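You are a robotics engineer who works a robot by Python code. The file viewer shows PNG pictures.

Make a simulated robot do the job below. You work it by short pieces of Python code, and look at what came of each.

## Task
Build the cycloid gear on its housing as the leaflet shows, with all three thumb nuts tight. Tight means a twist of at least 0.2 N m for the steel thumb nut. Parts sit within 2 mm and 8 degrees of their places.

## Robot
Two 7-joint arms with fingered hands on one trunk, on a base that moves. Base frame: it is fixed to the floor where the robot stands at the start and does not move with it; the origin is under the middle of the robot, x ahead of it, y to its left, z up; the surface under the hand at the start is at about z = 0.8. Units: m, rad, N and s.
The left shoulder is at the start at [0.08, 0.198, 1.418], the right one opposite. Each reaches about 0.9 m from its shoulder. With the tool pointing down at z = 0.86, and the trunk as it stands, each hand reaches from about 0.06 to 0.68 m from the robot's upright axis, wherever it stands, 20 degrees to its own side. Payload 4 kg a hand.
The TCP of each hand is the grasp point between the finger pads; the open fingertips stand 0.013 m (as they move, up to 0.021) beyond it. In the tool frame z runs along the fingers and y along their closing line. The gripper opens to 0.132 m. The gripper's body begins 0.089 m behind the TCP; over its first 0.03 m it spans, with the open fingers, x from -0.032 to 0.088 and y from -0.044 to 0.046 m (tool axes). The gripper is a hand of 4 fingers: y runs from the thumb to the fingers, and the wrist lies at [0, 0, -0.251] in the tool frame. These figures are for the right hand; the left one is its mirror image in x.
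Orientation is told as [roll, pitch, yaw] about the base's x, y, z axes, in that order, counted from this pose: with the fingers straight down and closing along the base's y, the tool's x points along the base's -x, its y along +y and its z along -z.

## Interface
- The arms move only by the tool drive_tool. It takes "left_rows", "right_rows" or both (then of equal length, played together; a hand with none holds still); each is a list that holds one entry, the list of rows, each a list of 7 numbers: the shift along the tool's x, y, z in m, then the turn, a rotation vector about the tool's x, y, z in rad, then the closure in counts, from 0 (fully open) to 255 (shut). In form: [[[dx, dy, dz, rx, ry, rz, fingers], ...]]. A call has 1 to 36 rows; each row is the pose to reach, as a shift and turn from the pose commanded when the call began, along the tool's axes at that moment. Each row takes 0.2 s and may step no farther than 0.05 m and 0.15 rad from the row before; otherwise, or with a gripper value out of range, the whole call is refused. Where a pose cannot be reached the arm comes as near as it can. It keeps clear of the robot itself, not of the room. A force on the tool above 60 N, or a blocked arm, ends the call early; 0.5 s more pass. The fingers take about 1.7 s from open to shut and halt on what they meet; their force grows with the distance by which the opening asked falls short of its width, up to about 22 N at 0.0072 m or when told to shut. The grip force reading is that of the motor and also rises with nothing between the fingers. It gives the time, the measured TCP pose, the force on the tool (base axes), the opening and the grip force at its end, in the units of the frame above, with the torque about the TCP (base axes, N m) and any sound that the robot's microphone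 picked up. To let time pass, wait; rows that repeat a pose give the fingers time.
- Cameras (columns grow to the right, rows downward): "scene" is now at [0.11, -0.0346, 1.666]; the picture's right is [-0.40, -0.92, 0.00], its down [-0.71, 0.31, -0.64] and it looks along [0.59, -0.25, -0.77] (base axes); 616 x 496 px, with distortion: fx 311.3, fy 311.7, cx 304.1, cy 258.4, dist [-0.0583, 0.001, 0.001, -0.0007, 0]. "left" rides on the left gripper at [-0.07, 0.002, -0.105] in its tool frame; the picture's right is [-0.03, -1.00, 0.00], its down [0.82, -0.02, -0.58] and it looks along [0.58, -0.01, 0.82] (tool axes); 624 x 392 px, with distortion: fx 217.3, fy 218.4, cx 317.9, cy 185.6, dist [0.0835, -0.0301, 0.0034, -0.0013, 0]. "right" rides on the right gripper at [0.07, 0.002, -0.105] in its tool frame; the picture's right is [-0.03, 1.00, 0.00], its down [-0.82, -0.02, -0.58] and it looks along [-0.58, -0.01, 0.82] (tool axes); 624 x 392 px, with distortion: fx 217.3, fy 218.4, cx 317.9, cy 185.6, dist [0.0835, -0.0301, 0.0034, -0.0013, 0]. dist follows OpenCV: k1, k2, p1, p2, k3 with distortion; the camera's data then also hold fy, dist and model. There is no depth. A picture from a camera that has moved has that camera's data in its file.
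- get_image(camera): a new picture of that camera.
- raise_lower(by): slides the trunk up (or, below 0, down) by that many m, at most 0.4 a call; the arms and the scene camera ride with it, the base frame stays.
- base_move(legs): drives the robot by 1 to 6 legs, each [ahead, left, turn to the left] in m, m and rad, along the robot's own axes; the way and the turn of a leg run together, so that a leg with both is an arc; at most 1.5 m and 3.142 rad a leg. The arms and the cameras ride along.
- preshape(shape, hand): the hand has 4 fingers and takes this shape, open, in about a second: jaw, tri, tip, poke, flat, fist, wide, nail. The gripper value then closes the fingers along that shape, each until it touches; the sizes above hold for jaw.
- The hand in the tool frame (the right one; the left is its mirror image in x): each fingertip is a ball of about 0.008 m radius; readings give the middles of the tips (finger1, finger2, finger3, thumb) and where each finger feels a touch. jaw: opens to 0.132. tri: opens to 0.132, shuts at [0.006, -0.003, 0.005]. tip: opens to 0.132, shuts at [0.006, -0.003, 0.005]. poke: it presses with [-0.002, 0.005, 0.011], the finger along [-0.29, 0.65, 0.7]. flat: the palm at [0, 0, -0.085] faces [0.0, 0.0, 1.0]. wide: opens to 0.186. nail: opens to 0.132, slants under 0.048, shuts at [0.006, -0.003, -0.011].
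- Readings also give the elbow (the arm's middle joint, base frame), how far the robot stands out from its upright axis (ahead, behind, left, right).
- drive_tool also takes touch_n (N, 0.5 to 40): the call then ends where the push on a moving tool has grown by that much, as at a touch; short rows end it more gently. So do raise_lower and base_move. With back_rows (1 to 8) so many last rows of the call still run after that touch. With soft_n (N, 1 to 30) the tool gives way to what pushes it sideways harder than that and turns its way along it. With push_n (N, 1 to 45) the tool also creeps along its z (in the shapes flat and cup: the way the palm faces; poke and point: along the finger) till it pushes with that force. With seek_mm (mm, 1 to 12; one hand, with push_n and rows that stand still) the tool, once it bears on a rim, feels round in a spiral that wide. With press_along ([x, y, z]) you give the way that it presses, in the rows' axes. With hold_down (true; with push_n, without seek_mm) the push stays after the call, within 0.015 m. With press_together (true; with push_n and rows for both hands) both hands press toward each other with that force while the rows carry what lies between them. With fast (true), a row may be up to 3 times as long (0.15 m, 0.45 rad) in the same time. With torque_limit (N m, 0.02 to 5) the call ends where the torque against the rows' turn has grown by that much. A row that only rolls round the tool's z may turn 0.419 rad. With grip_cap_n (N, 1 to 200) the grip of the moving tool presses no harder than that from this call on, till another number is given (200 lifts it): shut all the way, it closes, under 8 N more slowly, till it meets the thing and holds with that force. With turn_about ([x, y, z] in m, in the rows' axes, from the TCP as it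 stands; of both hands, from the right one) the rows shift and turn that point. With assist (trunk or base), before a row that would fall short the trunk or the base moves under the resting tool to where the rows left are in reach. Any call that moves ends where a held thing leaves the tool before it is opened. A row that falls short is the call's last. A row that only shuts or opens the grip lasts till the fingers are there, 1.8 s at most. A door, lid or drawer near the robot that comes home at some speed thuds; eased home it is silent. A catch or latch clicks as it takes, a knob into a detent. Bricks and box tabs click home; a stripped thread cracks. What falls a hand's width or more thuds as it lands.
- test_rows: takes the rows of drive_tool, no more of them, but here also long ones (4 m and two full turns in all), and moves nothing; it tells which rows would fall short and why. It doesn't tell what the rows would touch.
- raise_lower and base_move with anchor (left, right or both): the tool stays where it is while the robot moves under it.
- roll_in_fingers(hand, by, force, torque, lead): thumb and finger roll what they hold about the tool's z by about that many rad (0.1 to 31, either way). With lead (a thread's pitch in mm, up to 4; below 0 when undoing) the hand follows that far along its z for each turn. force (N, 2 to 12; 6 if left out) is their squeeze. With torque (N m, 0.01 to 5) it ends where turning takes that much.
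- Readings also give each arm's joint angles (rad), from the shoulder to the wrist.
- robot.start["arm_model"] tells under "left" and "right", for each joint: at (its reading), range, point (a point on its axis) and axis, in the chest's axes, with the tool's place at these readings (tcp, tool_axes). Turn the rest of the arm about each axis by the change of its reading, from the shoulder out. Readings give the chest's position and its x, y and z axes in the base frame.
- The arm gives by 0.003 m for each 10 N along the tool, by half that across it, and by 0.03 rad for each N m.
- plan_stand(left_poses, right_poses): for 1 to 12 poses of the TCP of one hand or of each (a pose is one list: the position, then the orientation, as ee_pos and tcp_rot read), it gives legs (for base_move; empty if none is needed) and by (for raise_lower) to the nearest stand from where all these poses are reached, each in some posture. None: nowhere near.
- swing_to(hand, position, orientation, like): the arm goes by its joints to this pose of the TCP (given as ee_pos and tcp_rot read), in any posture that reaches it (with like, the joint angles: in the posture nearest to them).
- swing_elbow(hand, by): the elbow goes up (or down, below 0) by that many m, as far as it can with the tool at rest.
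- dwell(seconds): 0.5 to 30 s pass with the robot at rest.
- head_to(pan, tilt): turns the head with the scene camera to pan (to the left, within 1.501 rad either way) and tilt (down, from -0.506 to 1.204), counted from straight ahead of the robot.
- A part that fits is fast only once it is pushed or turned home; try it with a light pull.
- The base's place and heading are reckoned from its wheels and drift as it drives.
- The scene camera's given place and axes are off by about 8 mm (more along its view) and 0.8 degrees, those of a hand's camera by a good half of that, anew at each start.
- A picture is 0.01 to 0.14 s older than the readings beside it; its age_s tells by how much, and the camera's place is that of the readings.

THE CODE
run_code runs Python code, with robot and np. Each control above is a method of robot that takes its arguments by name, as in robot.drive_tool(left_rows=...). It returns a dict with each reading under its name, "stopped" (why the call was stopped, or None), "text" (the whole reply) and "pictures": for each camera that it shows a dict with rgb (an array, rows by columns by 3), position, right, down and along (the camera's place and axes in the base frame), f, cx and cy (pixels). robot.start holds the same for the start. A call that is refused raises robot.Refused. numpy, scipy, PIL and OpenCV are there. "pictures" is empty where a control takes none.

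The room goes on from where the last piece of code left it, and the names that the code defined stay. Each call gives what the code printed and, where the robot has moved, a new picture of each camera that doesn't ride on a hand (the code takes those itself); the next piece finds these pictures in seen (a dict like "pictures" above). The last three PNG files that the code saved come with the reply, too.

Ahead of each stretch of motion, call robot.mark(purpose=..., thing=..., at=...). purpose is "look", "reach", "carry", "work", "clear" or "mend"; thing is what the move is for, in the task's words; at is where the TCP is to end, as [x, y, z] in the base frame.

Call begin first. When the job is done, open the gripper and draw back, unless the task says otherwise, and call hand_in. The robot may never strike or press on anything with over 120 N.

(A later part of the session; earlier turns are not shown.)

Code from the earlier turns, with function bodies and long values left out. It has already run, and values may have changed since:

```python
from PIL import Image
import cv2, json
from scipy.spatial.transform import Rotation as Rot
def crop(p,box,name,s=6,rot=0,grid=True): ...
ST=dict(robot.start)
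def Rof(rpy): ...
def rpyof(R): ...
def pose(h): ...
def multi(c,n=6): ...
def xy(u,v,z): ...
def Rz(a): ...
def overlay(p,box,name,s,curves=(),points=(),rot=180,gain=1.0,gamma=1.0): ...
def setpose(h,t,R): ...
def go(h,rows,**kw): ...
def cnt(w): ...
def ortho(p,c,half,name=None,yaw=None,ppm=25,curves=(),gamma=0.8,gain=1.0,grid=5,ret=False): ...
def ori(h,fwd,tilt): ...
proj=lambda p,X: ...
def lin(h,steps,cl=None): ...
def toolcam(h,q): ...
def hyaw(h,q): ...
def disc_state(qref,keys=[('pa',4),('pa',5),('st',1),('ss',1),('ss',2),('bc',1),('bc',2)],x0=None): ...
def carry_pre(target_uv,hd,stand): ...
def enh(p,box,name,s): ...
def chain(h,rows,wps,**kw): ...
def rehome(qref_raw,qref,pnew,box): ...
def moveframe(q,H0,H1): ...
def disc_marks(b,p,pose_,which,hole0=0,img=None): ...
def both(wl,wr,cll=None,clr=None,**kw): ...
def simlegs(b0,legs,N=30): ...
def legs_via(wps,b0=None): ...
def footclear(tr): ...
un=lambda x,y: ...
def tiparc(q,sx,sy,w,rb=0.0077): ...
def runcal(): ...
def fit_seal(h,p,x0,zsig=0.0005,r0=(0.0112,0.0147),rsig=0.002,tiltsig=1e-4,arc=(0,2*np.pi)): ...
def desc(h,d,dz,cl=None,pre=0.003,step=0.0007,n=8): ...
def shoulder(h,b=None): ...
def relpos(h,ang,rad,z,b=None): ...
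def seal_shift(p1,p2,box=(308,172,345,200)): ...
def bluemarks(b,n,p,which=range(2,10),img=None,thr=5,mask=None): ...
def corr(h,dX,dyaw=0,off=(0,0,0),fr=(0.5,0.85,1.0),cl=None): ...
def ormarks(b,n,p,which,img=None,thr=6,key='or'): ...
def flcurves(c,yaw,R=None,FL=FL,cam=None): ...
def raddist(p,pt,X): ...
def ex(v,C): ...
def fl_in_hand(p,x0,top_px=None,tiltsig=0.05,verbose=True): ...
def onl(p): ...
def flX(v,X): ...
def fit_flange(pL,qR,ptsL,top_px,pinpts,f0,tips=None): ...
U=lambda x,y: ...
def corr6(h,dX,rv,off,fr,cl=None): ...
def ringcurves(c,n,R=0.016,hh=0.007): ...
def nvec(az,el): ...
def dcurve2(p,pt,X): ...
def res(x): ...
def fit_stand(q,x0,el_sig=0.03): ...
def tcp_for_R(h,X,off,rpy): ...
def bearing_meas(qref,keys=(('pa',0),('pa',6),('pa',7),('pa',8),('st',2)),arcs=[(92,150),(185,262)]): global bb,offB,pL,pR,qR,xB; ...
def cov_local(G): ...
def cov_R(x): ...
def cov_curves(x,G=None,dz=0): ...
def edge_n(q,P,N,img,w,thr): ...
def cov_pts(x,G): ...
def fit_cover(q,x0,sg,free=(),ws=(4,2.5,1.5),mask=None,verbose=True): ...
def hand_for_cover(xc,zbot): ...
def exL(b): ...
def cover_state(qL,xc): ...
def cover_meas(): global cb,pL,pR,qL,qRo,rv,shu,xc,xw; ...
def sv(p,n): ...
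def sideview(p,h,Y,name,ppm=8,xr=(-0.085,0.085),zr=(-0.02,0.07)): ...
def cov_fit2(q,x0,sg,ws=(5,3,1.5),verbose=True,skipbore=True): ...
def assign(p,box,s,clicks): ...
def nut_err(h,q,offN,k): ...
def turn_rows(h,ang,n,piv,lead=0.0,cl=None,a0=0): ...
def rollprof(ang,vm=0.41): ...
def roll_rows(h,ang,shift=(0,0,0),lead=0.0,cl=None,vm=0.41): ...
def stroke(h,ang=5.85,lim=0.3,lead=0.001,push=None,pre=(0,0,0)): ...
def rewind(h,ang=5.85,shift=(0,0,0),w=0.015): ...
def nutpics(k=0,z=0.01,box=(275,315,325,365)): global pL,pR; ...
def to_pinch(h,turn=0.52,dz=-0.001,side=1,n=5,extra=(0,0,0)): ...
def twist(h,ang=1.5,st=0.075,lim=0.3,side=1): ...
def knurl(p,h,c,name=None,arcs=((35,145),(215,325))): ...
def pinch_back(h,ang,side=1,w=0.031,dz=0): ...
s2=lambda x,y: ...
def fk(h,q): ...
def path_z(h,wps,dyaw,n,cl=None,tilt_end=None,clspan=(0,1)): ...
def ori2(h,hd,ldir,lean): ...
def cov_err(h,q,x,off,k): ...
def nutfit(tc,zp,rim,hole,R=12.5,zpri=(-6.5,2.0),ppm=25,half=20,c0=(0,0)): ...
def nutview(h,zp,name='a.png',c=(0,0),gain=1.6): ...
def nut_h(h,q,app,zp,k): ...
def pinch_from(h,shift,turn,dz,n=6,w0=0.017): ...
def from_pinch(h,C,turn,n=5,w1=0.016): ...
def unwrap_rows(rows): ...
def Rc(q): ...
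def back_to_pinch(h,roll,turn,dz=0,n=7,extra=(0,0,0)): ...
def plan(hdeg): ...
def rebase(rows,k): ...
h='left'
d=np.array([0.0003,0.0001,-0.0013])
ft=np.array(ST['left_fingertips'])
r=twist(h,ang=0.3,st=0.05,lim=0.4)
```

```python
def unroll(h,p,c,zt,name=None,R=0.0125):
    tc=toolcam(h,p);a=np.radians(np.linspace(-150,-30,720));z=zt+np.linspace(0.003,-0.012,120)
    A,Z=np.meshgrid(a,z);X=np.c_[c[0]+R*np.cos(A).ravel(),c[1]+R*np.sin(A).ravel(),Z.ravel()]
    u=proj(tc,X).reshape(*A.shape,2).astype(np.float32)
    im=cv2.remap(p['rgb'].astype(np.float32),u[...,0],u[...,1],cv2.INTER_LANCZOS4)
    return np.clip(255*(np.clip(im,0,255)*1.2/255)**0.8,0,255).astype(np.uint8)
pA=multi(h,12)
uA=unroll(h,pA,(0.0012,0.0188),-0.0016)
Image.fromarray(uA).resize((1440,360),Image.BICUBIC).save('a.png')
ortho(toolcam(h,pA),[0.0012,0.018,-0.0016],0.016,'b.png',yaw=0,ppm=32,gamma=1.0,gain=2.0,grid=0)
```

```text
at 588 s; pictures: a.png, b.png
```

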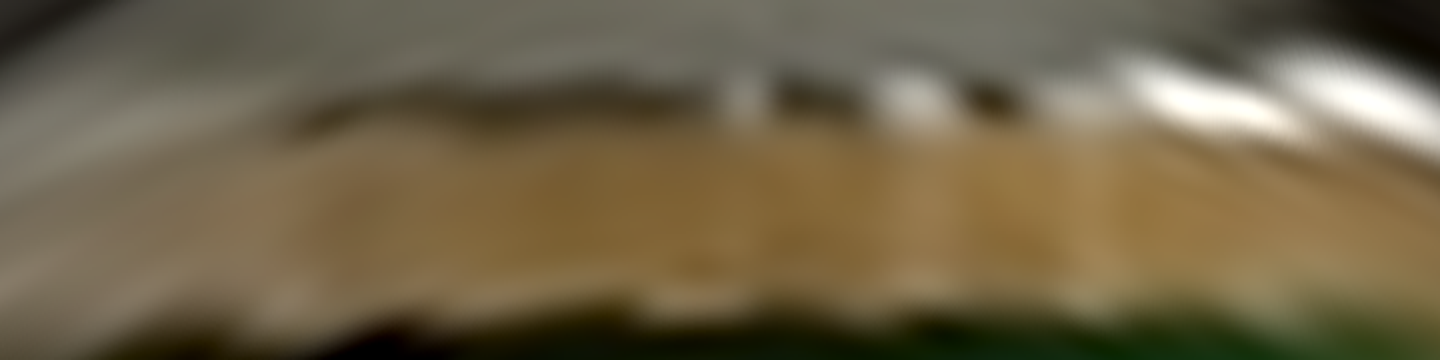

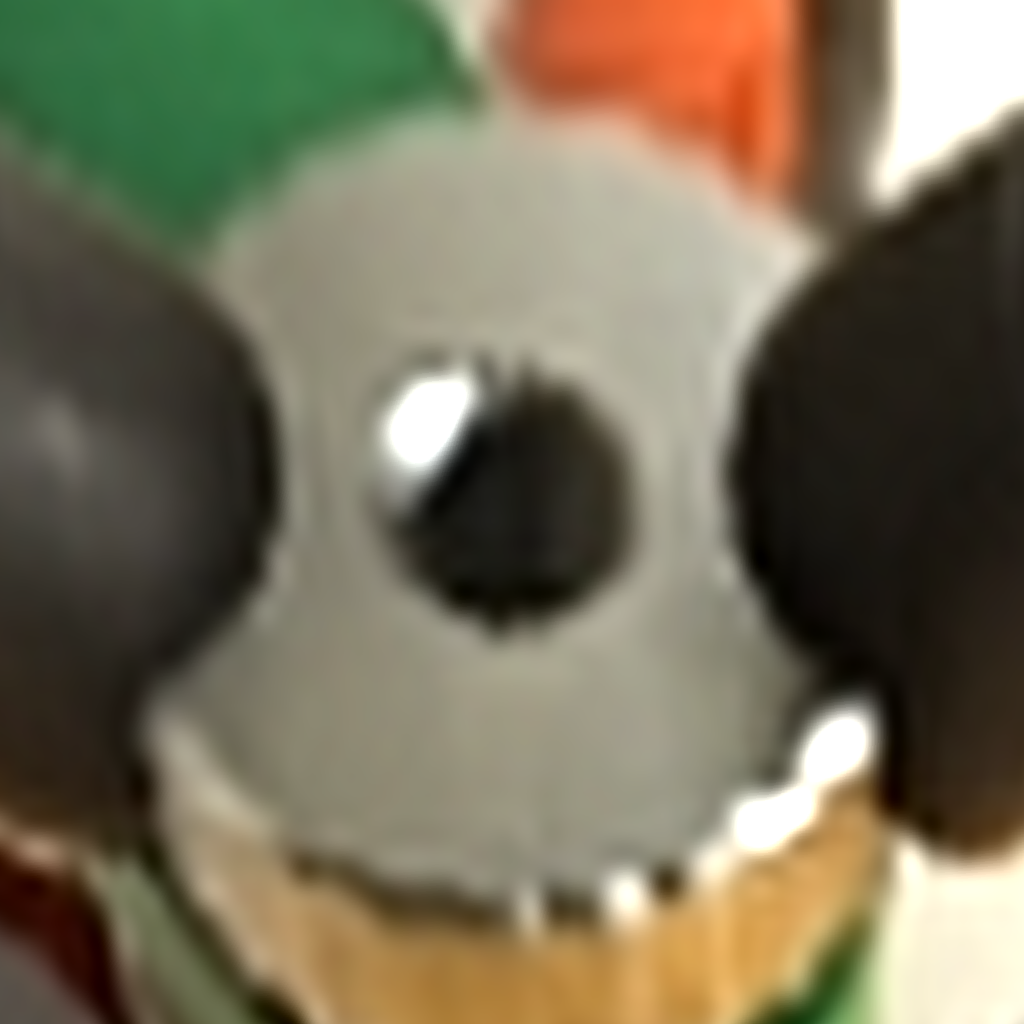

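```python
p0,R0=pose(h);s=R0.T@np.array([0.0005,-0.0008,-0.0002])
rows=[[*map(float,s*min(1,f*1.5)),0.,0.,float(0.13*f),255.] for f in (1/3,2/3,1)]
y0=ST[h+'_tcp_rot'][2];r=go(h,rows,torque_limit=0.3,turn_about=[0.018,0,0])
pp,RR=pose(h);print('turned',y0-r[h+'_tcp_rot'][2],'nut torque',r[h+'_ft_torque'][2]+np.cross(-RR@np.array([0.018,0,0]),r[h+'_force'])[2])
pB=multi(h,12)
uB=unroll(h,pB,(0.0012,0.0188),-0.0016)
Image.fromarray(np.r_[uA,uB]).resize((1440,720),Image.BICUBIC).save('a.png')
ortho(toolcam(h,pB),[0.0012,0.018,-0.0016],0.016,'b.png',yaw=0,ppm=32,gamma=1.0,gain=2.0,grid=0)
```

```text
t 588.7 stopped: None base [0.1336, -0.0538, -0.564]
  left [0.5206, -0.2549, 0.9007] [0.006, -0.006, 0.757] F [-1.7, -2.1, -2.7] T [0.07, -0.04, 0.1] w 0.0043 g 21.9 q [-0.422, -0.291, 0.955, 0.995, 2.449, 2.047, -0.511]
  | left_touch: [-, [0.018, 0.0127, 0.0039], [0.0181, -0.0118, 0.0044], -]
  | left joints allow a turn about the tool's z of: [2.618, -3.665]
  | stops so far: 1
turned 0.125 nut torque 0.09353767634738218
at 589 s; pictures: scene, a.png, b.png
```

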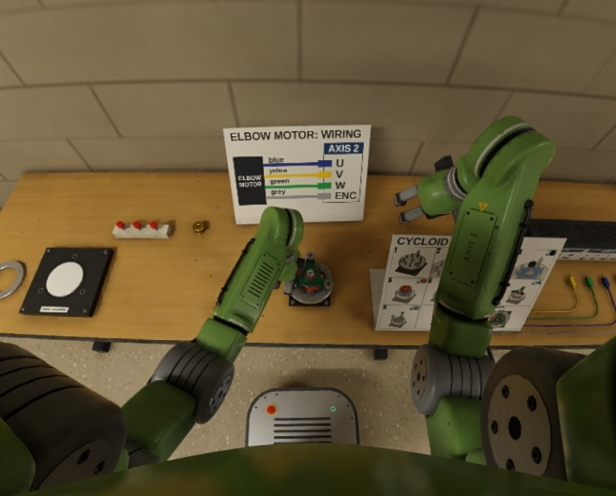

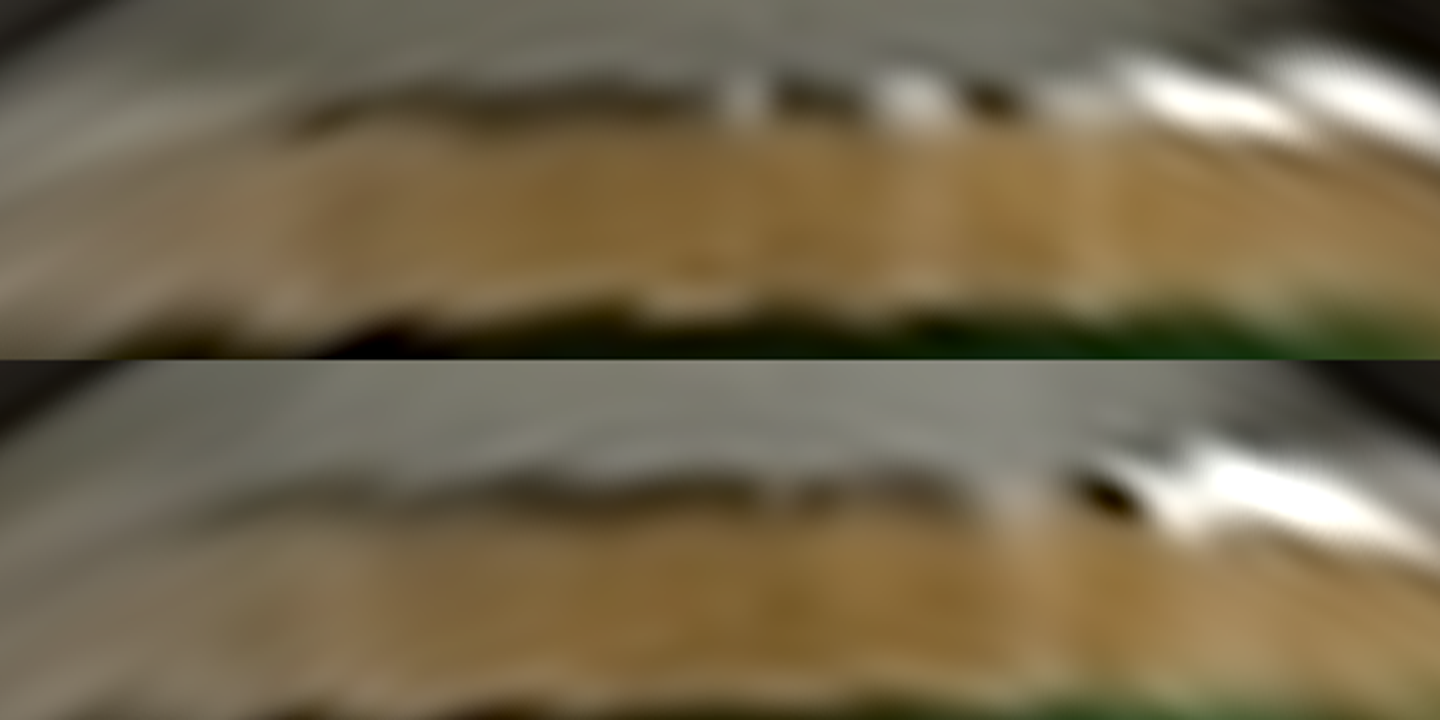

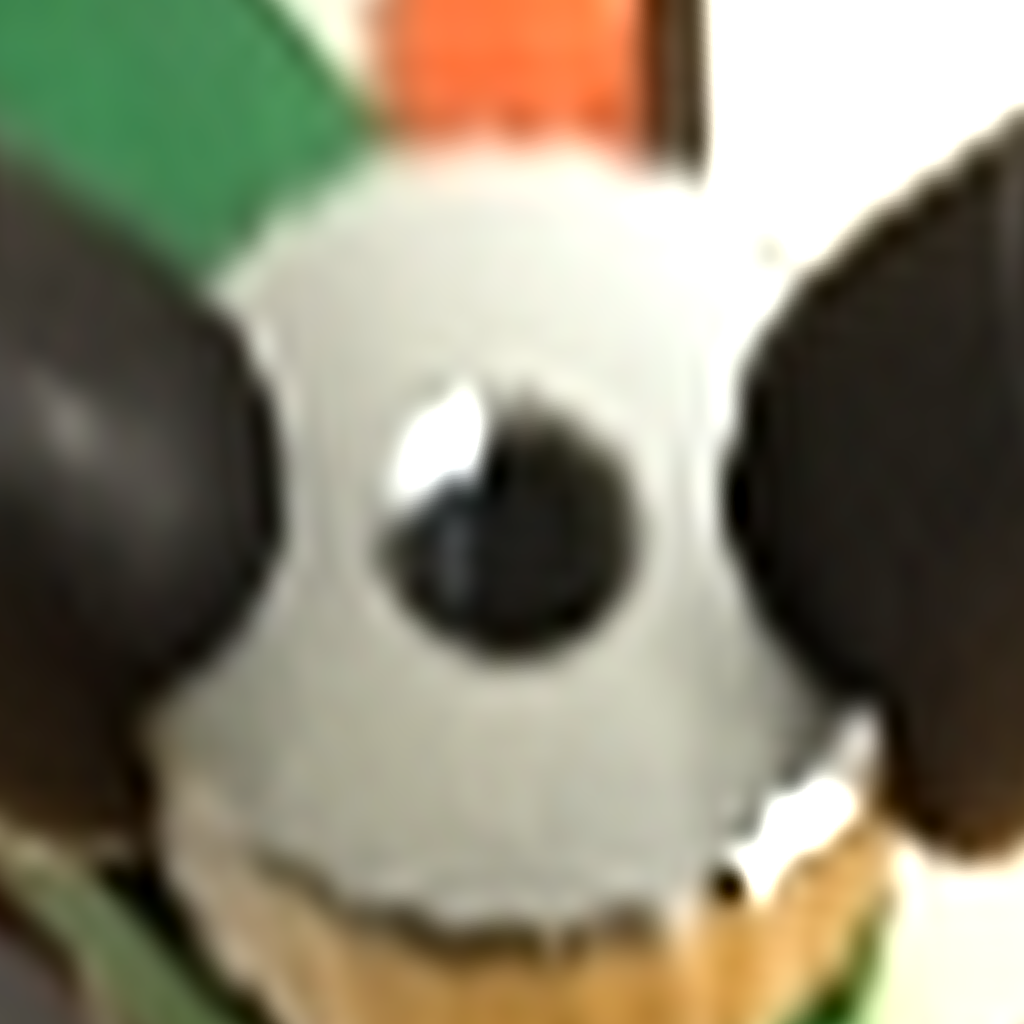

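```python
r=twist(h,ang=0.3,st=0.05,lim=0.17)
pC=multi(h,12)
uC=unroll(h,pC,(0.0012,0.0188),-0.0016)
Image.fromarray(np.r_[uB,uC]).resize((1440,720),Image.BICUBIC).save('a.png');sv(pC,'b.png')
```

```text
t 590.5 stopped: None base [0.1336, -0.0538, -0.564]
  left [0.5218, -0.2616, 0.9007] [0.004, 0.001, 0.459] F [-9.5, -5.6, -2.5] T [0.01, -0.02, 0.18] w 0.0047 g 22.5 q [-0.421, -0.284, 0.972, 0.96, 2.471, 2.023, -0.796]
  | left_touch: [-, [0.0181, 0.013, 0.0034], [0.0177, -0.0111, 0.0035], -]
  | left joints allow a turn about the tool's z of: [2.269, -3.84]
  | stops so far: 1
  turned 0.298 torque about the nut 0.165 [[-0.0177, 0.0031, 0.0042], [0.0184, 0.0144, 0.0038], [0.0177, -0.0133, 0.0037], [-0.0195, -0.0039, 0.0037]]
at 590 s; pictures: scene, a.png, b.png
```

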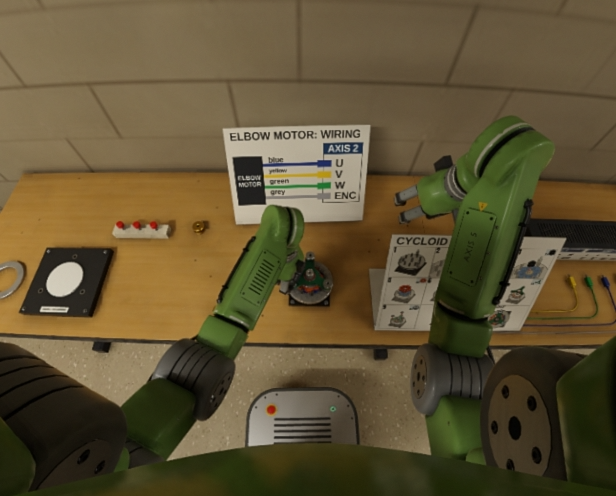

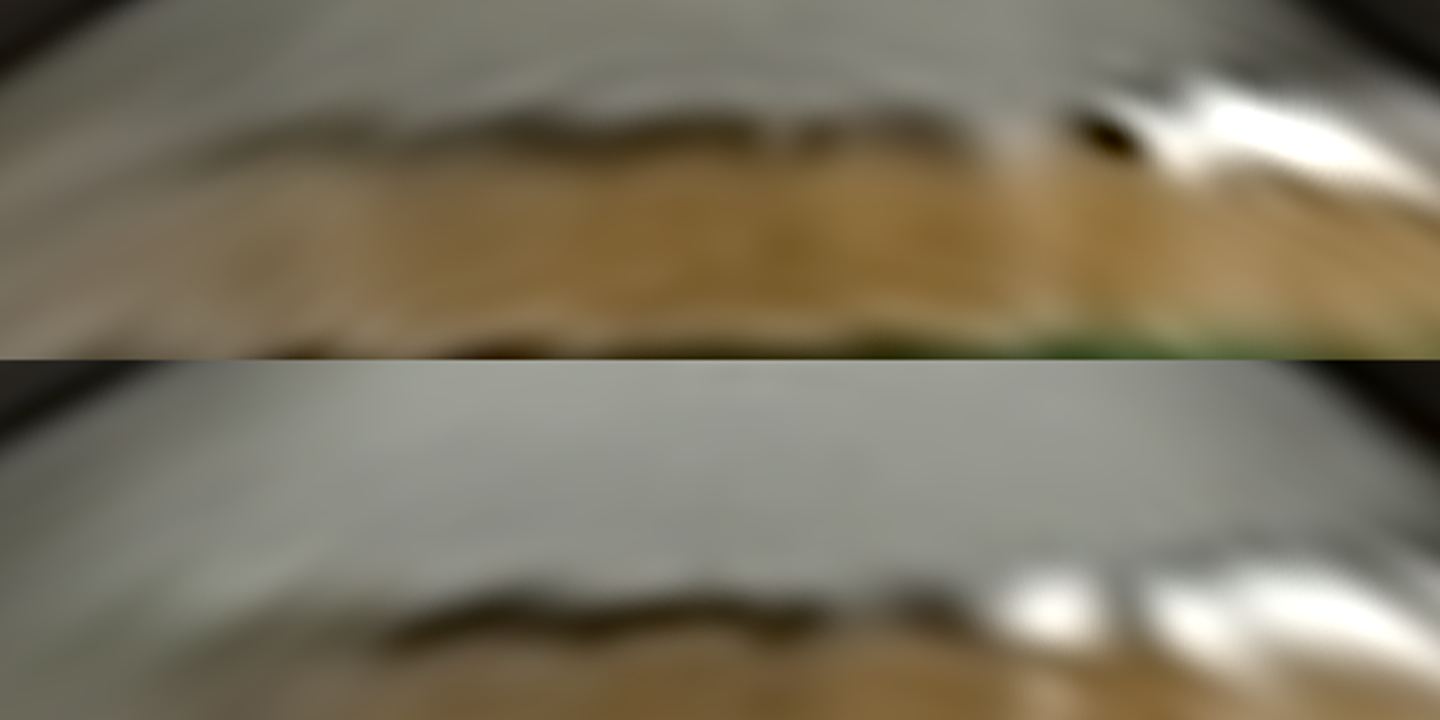

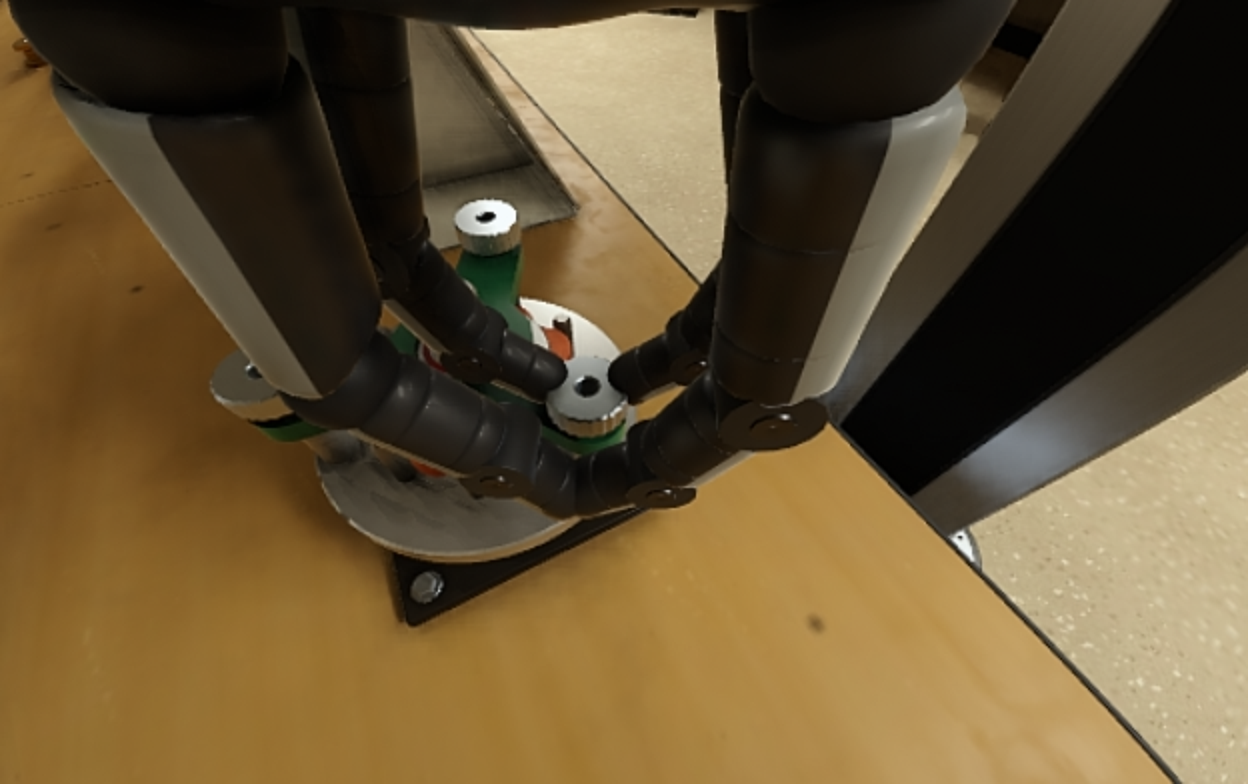

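```python
a_=np.array([0.018,0,0]);R_s=Rof([0.003,-0.006,1.179]);piv=np.array([0.5155,-0.2527,0.9])+R_s@a_+[0.0005,-0.0008,-0.0002]
R_n=R_s@Rz(0.3+0.13+0.3);setpose(h,piv-R_n@a_,R_n);print(piv,pose(h)[0],rpyof(R_n))
def repinch_rows(h,C,turn,w=0.031):
    p0,R0=pose(h);sx=1 if h=='left' else -1;a=np.array([sx*0.018,0,0]);C0=p0+R0@a;n=int(np.ceil(abs(turn)/0.14))
    Rt=Rof([0,0,ST[h+'_tcp_rot'][2]+turn]);rv=Rot.from_matrix(R0.T@Rt).as_rotvec();rows=[[0.,0.,0.,0.,0.,0.,cnt(w)]]
    for i in range(1,n+1):
        f=i/n;R=R0@Rot.from_rotvec(rv*f).as_matrix();t=C0+(np.array(C)-C0)*min(1,2*f)-R@a+[0,0,0.001*np.sin(np.pi*f)]
        rows.append([*map(float,R0.T@(t-p0)),*map(float,rv*f),cnt(w)])
    return rows
C1=np.array([0.5088,-0.2652,0.9008])
r=go(h,repinch_rows(h,C1,1.25))
p=nutview(h,0.0,c=(0,0.018),gain=1.2);print(ST['left_fingertips'])
```

```text
[ 0.5091 -0.2701  0.8997] [ 0.5253 -0.2623  0.8997] [ 0.0062 -0.0025  0.449 ]
t 594.8 stopped: None base [0.1336, -0.0538, -0.564]
  left [0.5063, -0.2446, 0.9014] [-0.003, -0.004, 1.7] F [-0.5, 0.4, -0.4] T [-0.02, 0.02, 0.04] w 0.0318 g 0.1 q [-0.436, -0.314, 0.852, 1.171, 2.412, 2.117, 0.407]
  | left joints allow a turn about the tool's z of: [3.491, -2.618]
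  | stops so far: 1
  cmd [ 0.5065 -0.2473  0.9008] [0.    0.    1.699] reading-cmd mm [-0.2  2.7  0.6]
[[-0.018, 0.0229, 0.005], [0.0189, 0.0242, 0.0047], [0.0189, -0.0237, 0.0051], [-0.0179, -0.0229, 0.0045]]
at 595 s; pictures: scene, a.png
```

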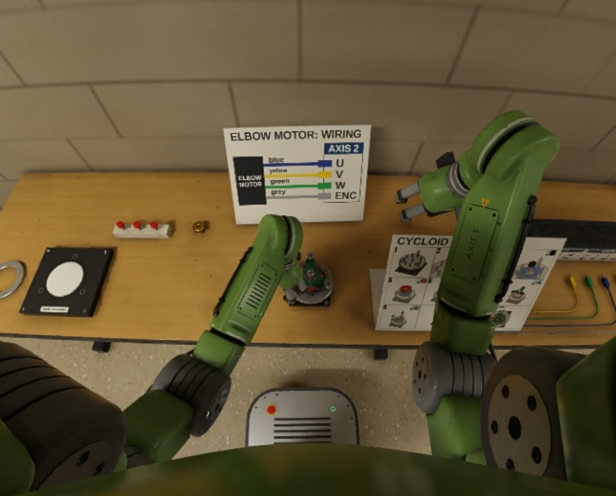

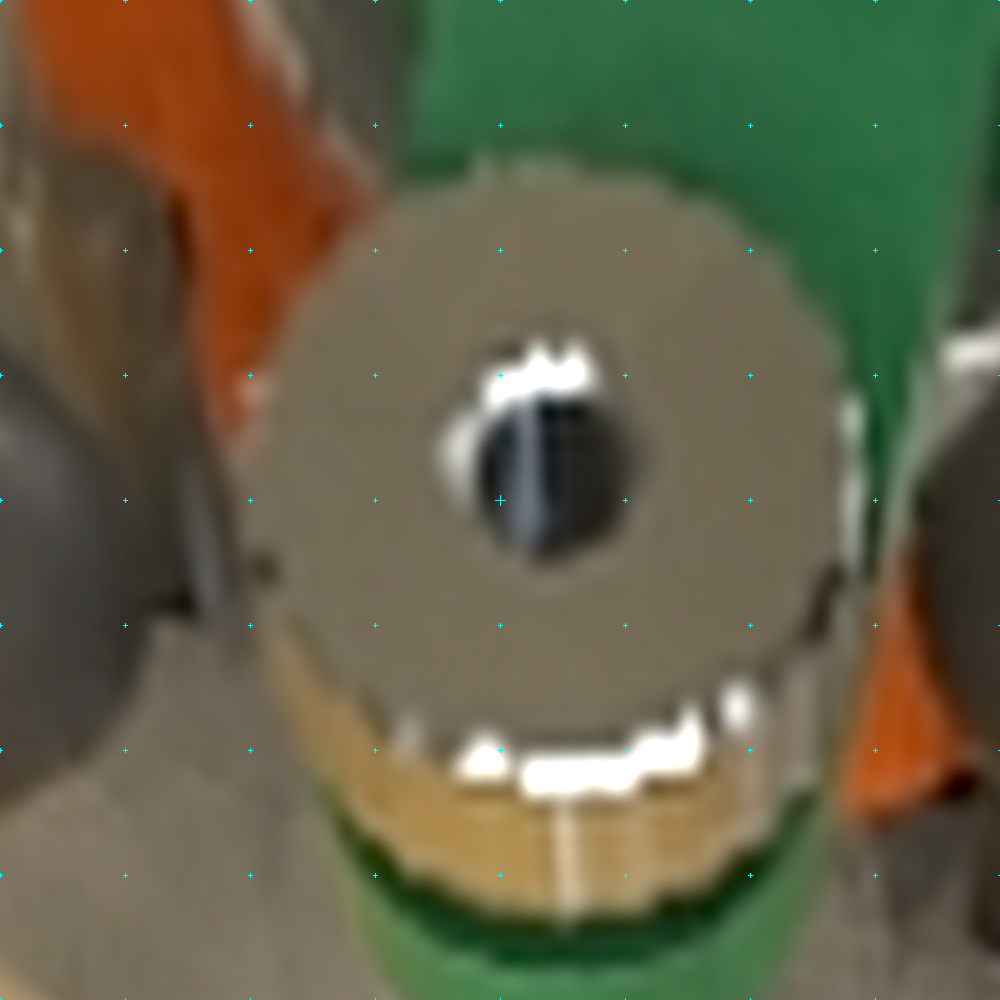

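```python
d=np.array([-0.0002,-0.0028,-0.0006])
r=go(h,lin(h,[d*0.5,d*0.85,d]))
p=nutview(h,0.0,c=(0,0.018),gain=1.2);print(ST['left_fingertips'])
```

```text
t 595.9 stopped: None base [0.1336, -0.0538, -0.564]
  left [0.5061, -0.246, 0.9026] [-0.002, -0.003, 1.697] F [0.4, -0.3, -0.5] T [-0.04, -0.01, -0.01] w 0.0318 g 0.1 q [-0.442, -0.305, 0.848, 1.166, 2.414, 2.114, 0.408]
  | left joints allow a turn about the tool's z of: [3.491, -2.618]
  | stops so far: 1
  cmd [ 0.5063 -0.2501  0.9002] [0.    0.    1.699] reading-cmd mm [-0.2  4.1  2.4]
[[-0.018, 0.0229, 0.005], [0.0189, 0.0242, 0.0047], [0.0189, -0.0237, 0.0051], [-0.0179, -0.0229, 0.0045]]
at 596 s; pictures: scene, a.png
```

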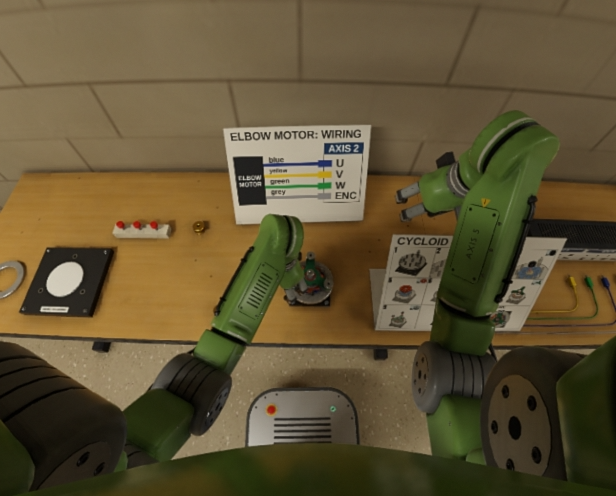

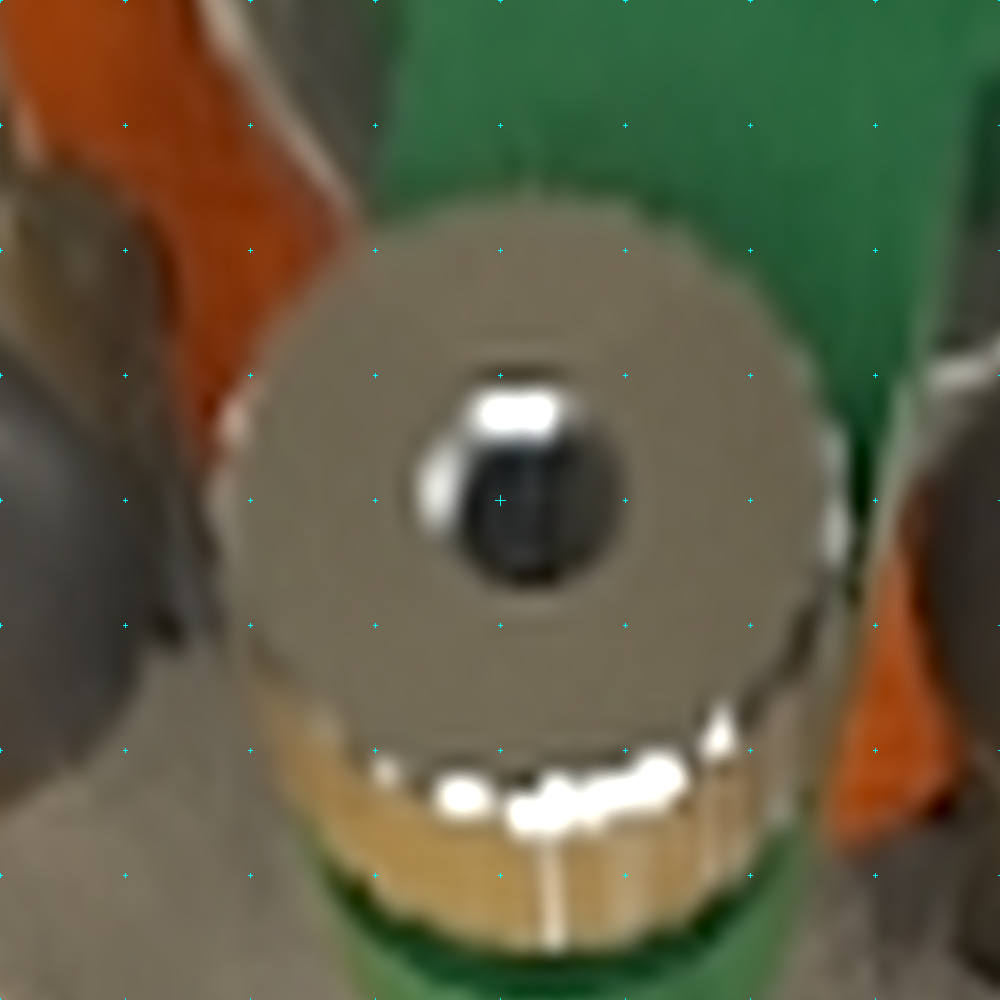

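```python
setpose(h,np.array([0.5063,-0.2501,0.9002]),Rof([0,0,1.699]))
d=np.array([0.0003,-0.0018,-0.0014])
r=go(h,lin(h,[d*0.7,d]))
p=nutview(h,0.0,c=(0,0.018),gain=1.2);print(ST['left_fingertips'],ST['chest position'])
```

```text
t 596.6 stopped: None base [0.1336, -0.0538, -0.564]
  left [0.5074, -0.2474, 0.8996] [-0.002, -0.003, 1.697] F [0.5, -0.3, 0.5] T [0.0, -0.01, 0.01] w 0.0318 g 0.1 q [-0.442, -0.297, 0.841, 1.159, 2.417, 2.107, 0.414]
  | left joints allow a turn about the tool's z of: [3.491, -2.618]
  | stops so far: 1
  cmd [ 0.5066 -0.2519  0.8988] [0.    0.    1.699] reading-cmd mm [0.8 4.5 0.8]
[[-0.018, 0.0229, 0.005], [0.0189, 0.0242, 0.0047], [0.0189, -0.0237, 0.0051], [-0.0179, -0.0229, 0.0045]] [0.1332, -0.0542, 1.4334]
at 597 s; pictures: scene, a.png
```

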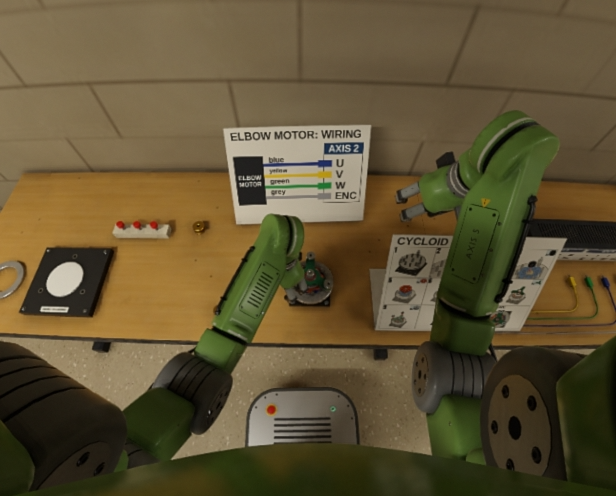

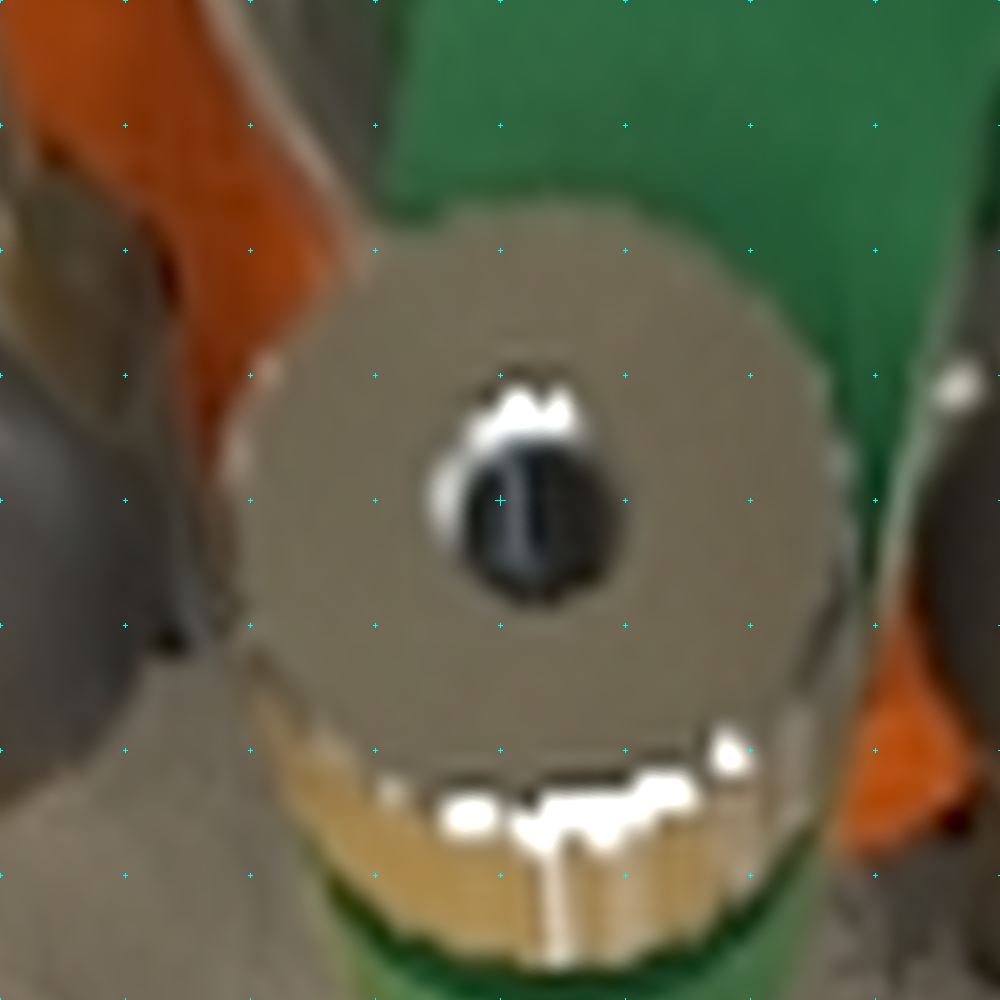

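```python
setpose(h,np.array([0.5066,-0.2519,0.8988]),Rof([0,0,1.699]));cmd0=pose(h)
def nut_T(h,r):
    sx=1 if h=='left' else -1;R=Rof(r[h+'_tcp_rot']);F=np.array(r[h+'_force']);Hf=R@Rof(ori(h,np.pi/2,0)).T
    print('  nut torque',round(r[h+'_ft_torque'][2]+np.cross(-R@np.array([sx*0.018,0,0]),F)[2],3),'force in hand',(Hf.T@F).round(1),r[h+'_fingertips'])
rows=[[0.,0.,0.,0.,0.,0.,255.]]*4+[[0.,0.,0.,0.,0.,float(a),255.] for a in np.arange(1,13)*0.04]
r=go(h,rows,torque_limit=0.23,turn_about=[0.018,0,0],grip_cap_n=200);nut_T(h,r);print('turned',1.697-r[h+'_tcp_rot'][2])
p=nutview(h,0.0,c=(0,0.018),gain=1.2)
```

```text
t 607.3 stopped: stopped in row 16 (left hand): the torque grew by the amount asked; the commanded pose is now the measured one base [0.1336, -0.0538, -0.564]
  left [0.5137, -0.2494, 0.8992] [-0.004, -0.004, 1.241] F [-1.2, -0.7, -1.6] T [0.01, 0.0, 0.25] w 0.0075 g 21.6 q [-0.428, -0.3, 0.88, 1.108, 2.431, 2.079, -0.042]
  | left_touch: [-, [0.0179, 0.0124, 0.0045], [0.0193, -0.0121, 0.004], -]
  | left joints allow a turn about the tool's z of: [3.142, -3.142]
  | stops so far: 1
  | stopped in row 16 (left hand): the torque grew by the amount asked; the commanded pose is now the measured one
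  nut torque 0.266 force in hand [ 0.9  1.1 -1.6] [[-0.0179, 0.0039, 0.0035], [0.0181, 0.0181, 0.0051], [0.0182, -0.0166, 0.0045], [-0.0172, -0.0048, 0.0036]]
turned 0.45599999999999996
at 610 s; pictures: scene, a.png
```

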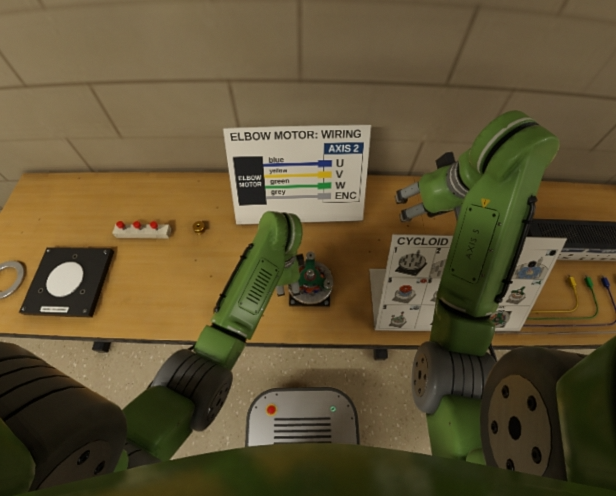

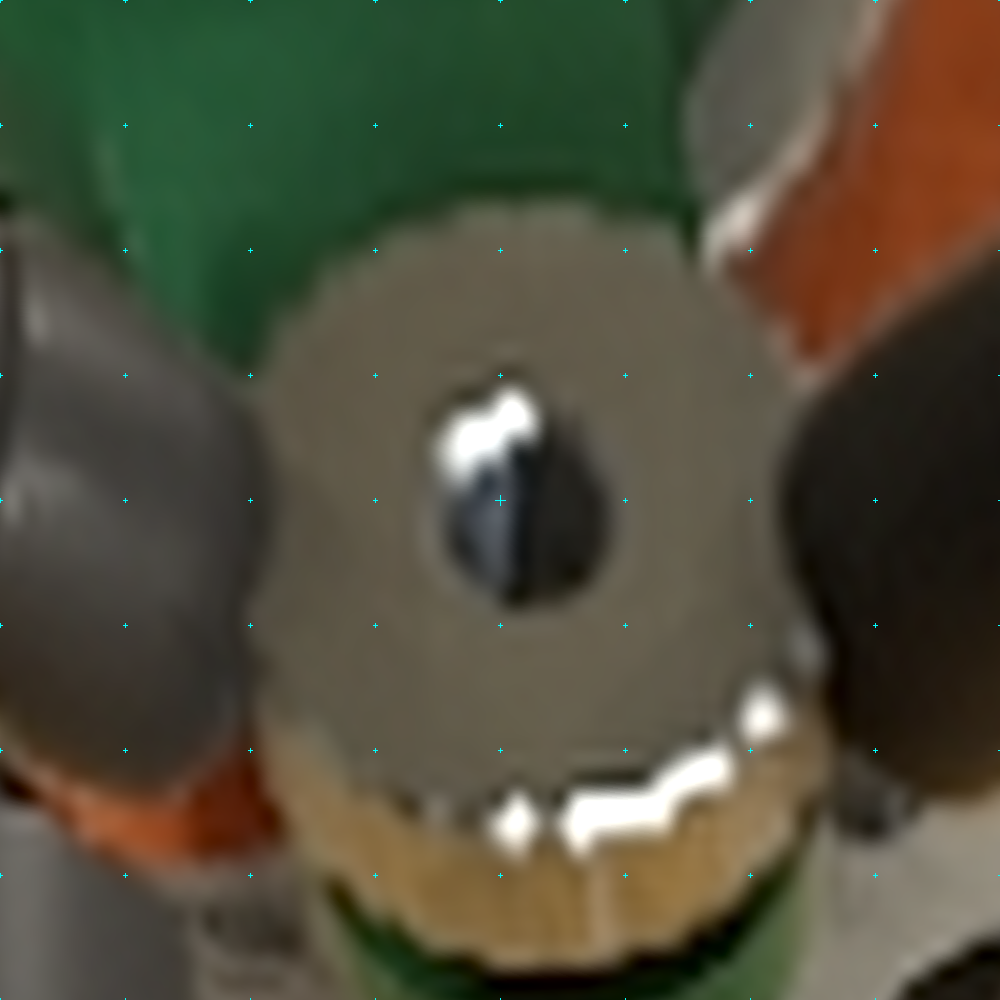

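```python
p0=pose(h)[0];tEnd=xy(0.57,0.20,1.04)
robot.mark(purpose='clear',thing='steel thumb nut',at=[float(v) for v in tEnd])
rows=lin(h,[(0,0,0)],cl=cnt(0.034))
rows=chain(h,rows,[(p0+[0,0,0.05],None),(xy(0.57,0.10,1.0),None),(tEnd,None)],n=9,vmax=0.04,cl=cnt(0.08),clspan=(0.4,1))
t=robot.test_rows(left_rows=[rows])['text'];print(t)
if t.startswith('every row'):
    r=go(h,rows)
    p=multi(h,8);sv(p,'a.png')
    ps=multi('scene',8);crop(ps,(270,230,350,320),'b.png',s=11,grid=False)
```

```text
every row is in reach
left fingertips at the last pose, as now bent (base frame): [[0.593, -0.116, 1.038], [0.568, -0.146, 1.038], [0.601, -0.157, 1.039], [0.601, -0.119, 1.038]]
t 614.1 stopped: None base [0.1336, -0.0538, -0.564]
  left [0.5915, -0.1329, 1.0419] [-0.004, 0.002, 1.234] F [-0.8, -0.1, 0.1] T [0.02, 0.0, 0.02] w 0.0792 g 0.1 q [-0.054, -0.616, 1.466, 1.112, 2.11, 2.559, -0.745]
  | left joints allow a turn about the tool's z of: [2.269, -4.014]
  | stops so far: 1
  cmd [ 0.5888 -0.1351  1.04  ] [-0.004 -0.004  1.241] reading-cmd mm [2.7 2.2 1.9]
at 614 s; pictures: scene, a.png, b.png
```

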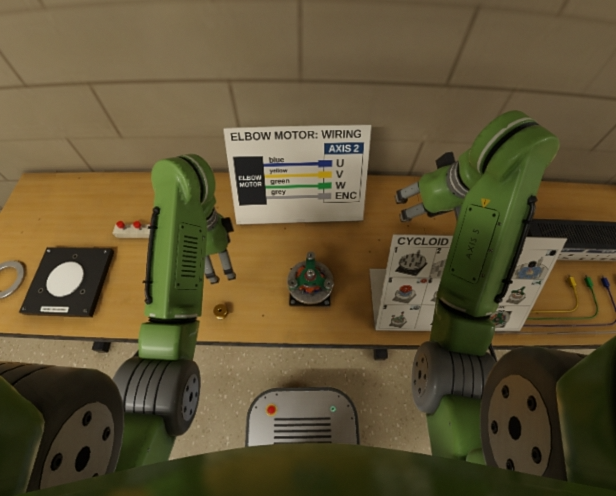

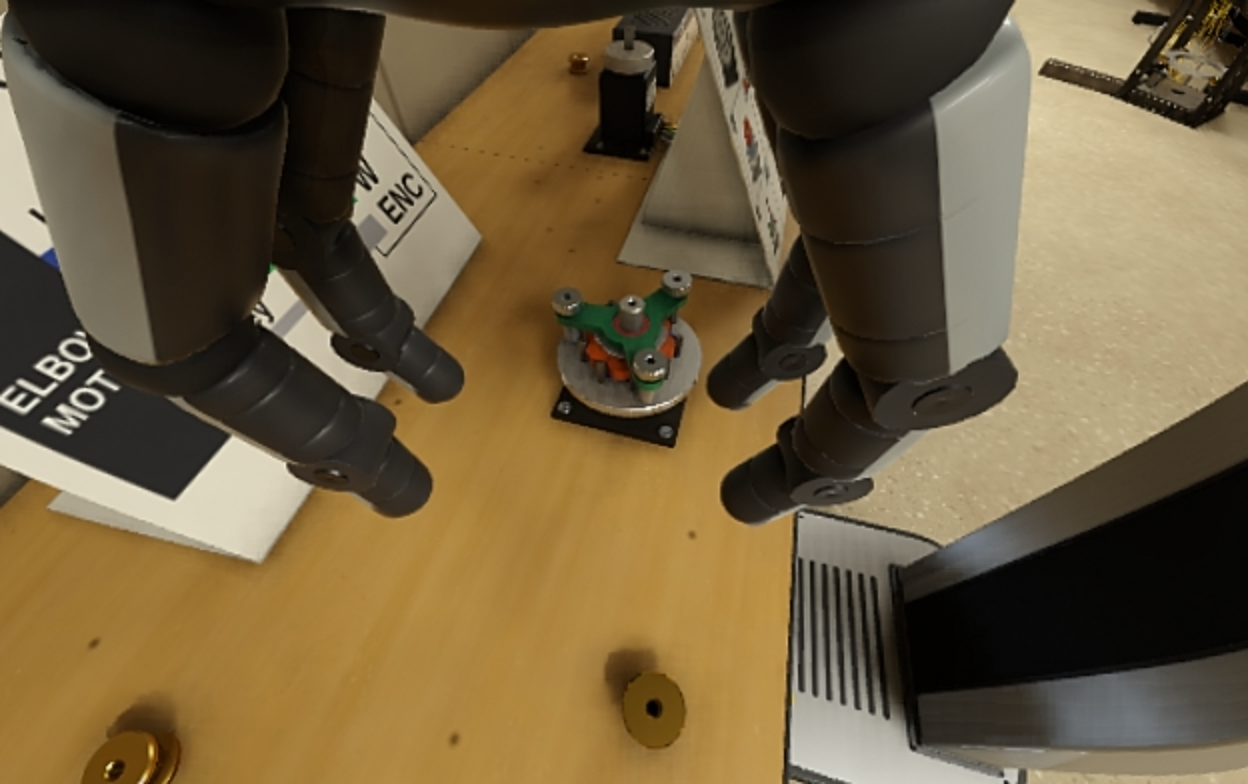

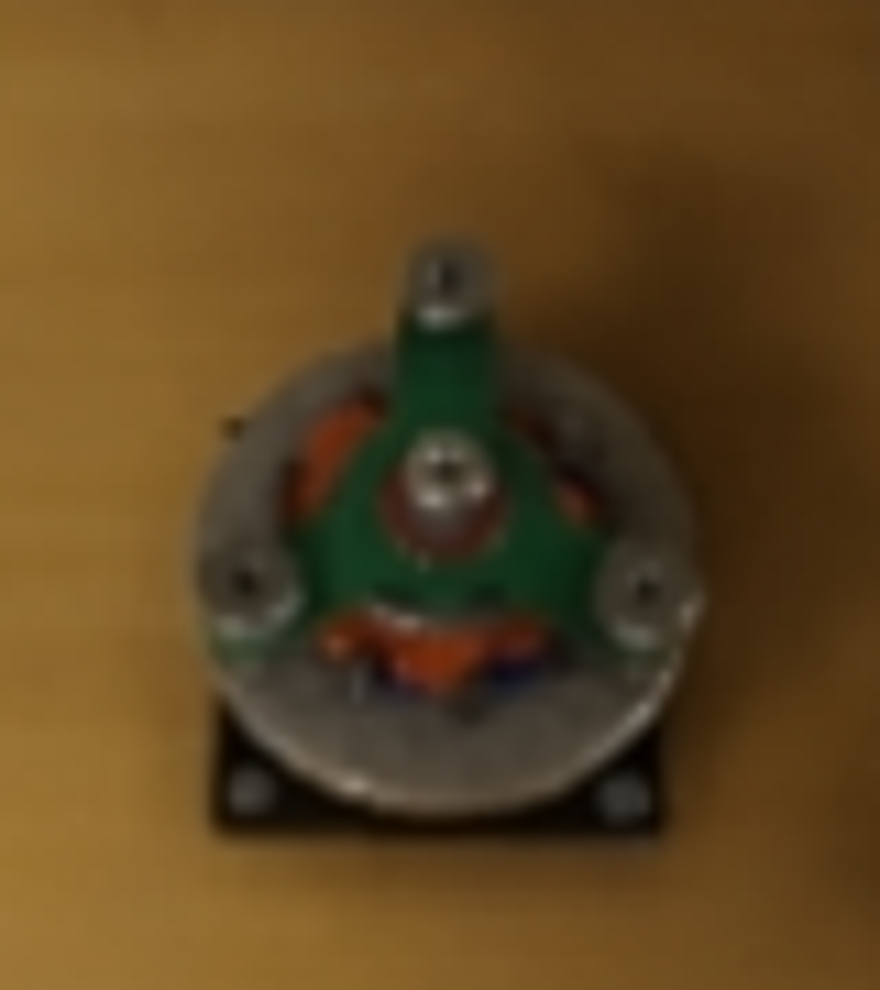

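```python
overlay(p,(260,160,360,270),'a.png',10,gamma=0.75)
cands=[(k,v) for k,v in globals().items() if isinstance(v,dict) and 'rgb' in v and v['rgb'].shape[1]==616]
print([(k,np.round(v['position'],2).tolist(),np.round(v['along'],2).tolist()) for k,v in cands])
s0=robot.start['pictures']['scene'];Image.fromarray(s0['rgb']).resize((1232,992),Image.BICUBIC).save('b.png')
Image.fromarray(ps['rgb']).resize((1232,992),Image.BICUBIC).save('c.png')
```

```text
[('S0', [0.11, -0.03, 1.67], [0.59, -0.25, -0.77]), ('ps', [0.22, -0.11, 1.66], [0.38, -0.24, -0.89]), ('S3', [0.2, -0.05, 1.66], [0.36, -0.53, -0.77]), ('S4', [0.42, 0.01, 1.66], [-0.11, -0.63, -0.77]), ('pS', [0.43, 0.02, 1.64], [-0.11, -0.63, -0.77]), ('hiS', [0.42, 0.01, 1.68], [-0.11, -0.63, -0.77]), ('R1S', [-0.06, -0.99, 1.68], [0.41, -0.49, -0.77]), ('S', [0.22, -0.11, 1.66], [0.38, -0.24, -0.89]), ('Snow', [0.43, 0.02, 1.65], [-0.11, -0.63, -0.77])]
at 614 s; pictures: a.png, b.png, c.png
```

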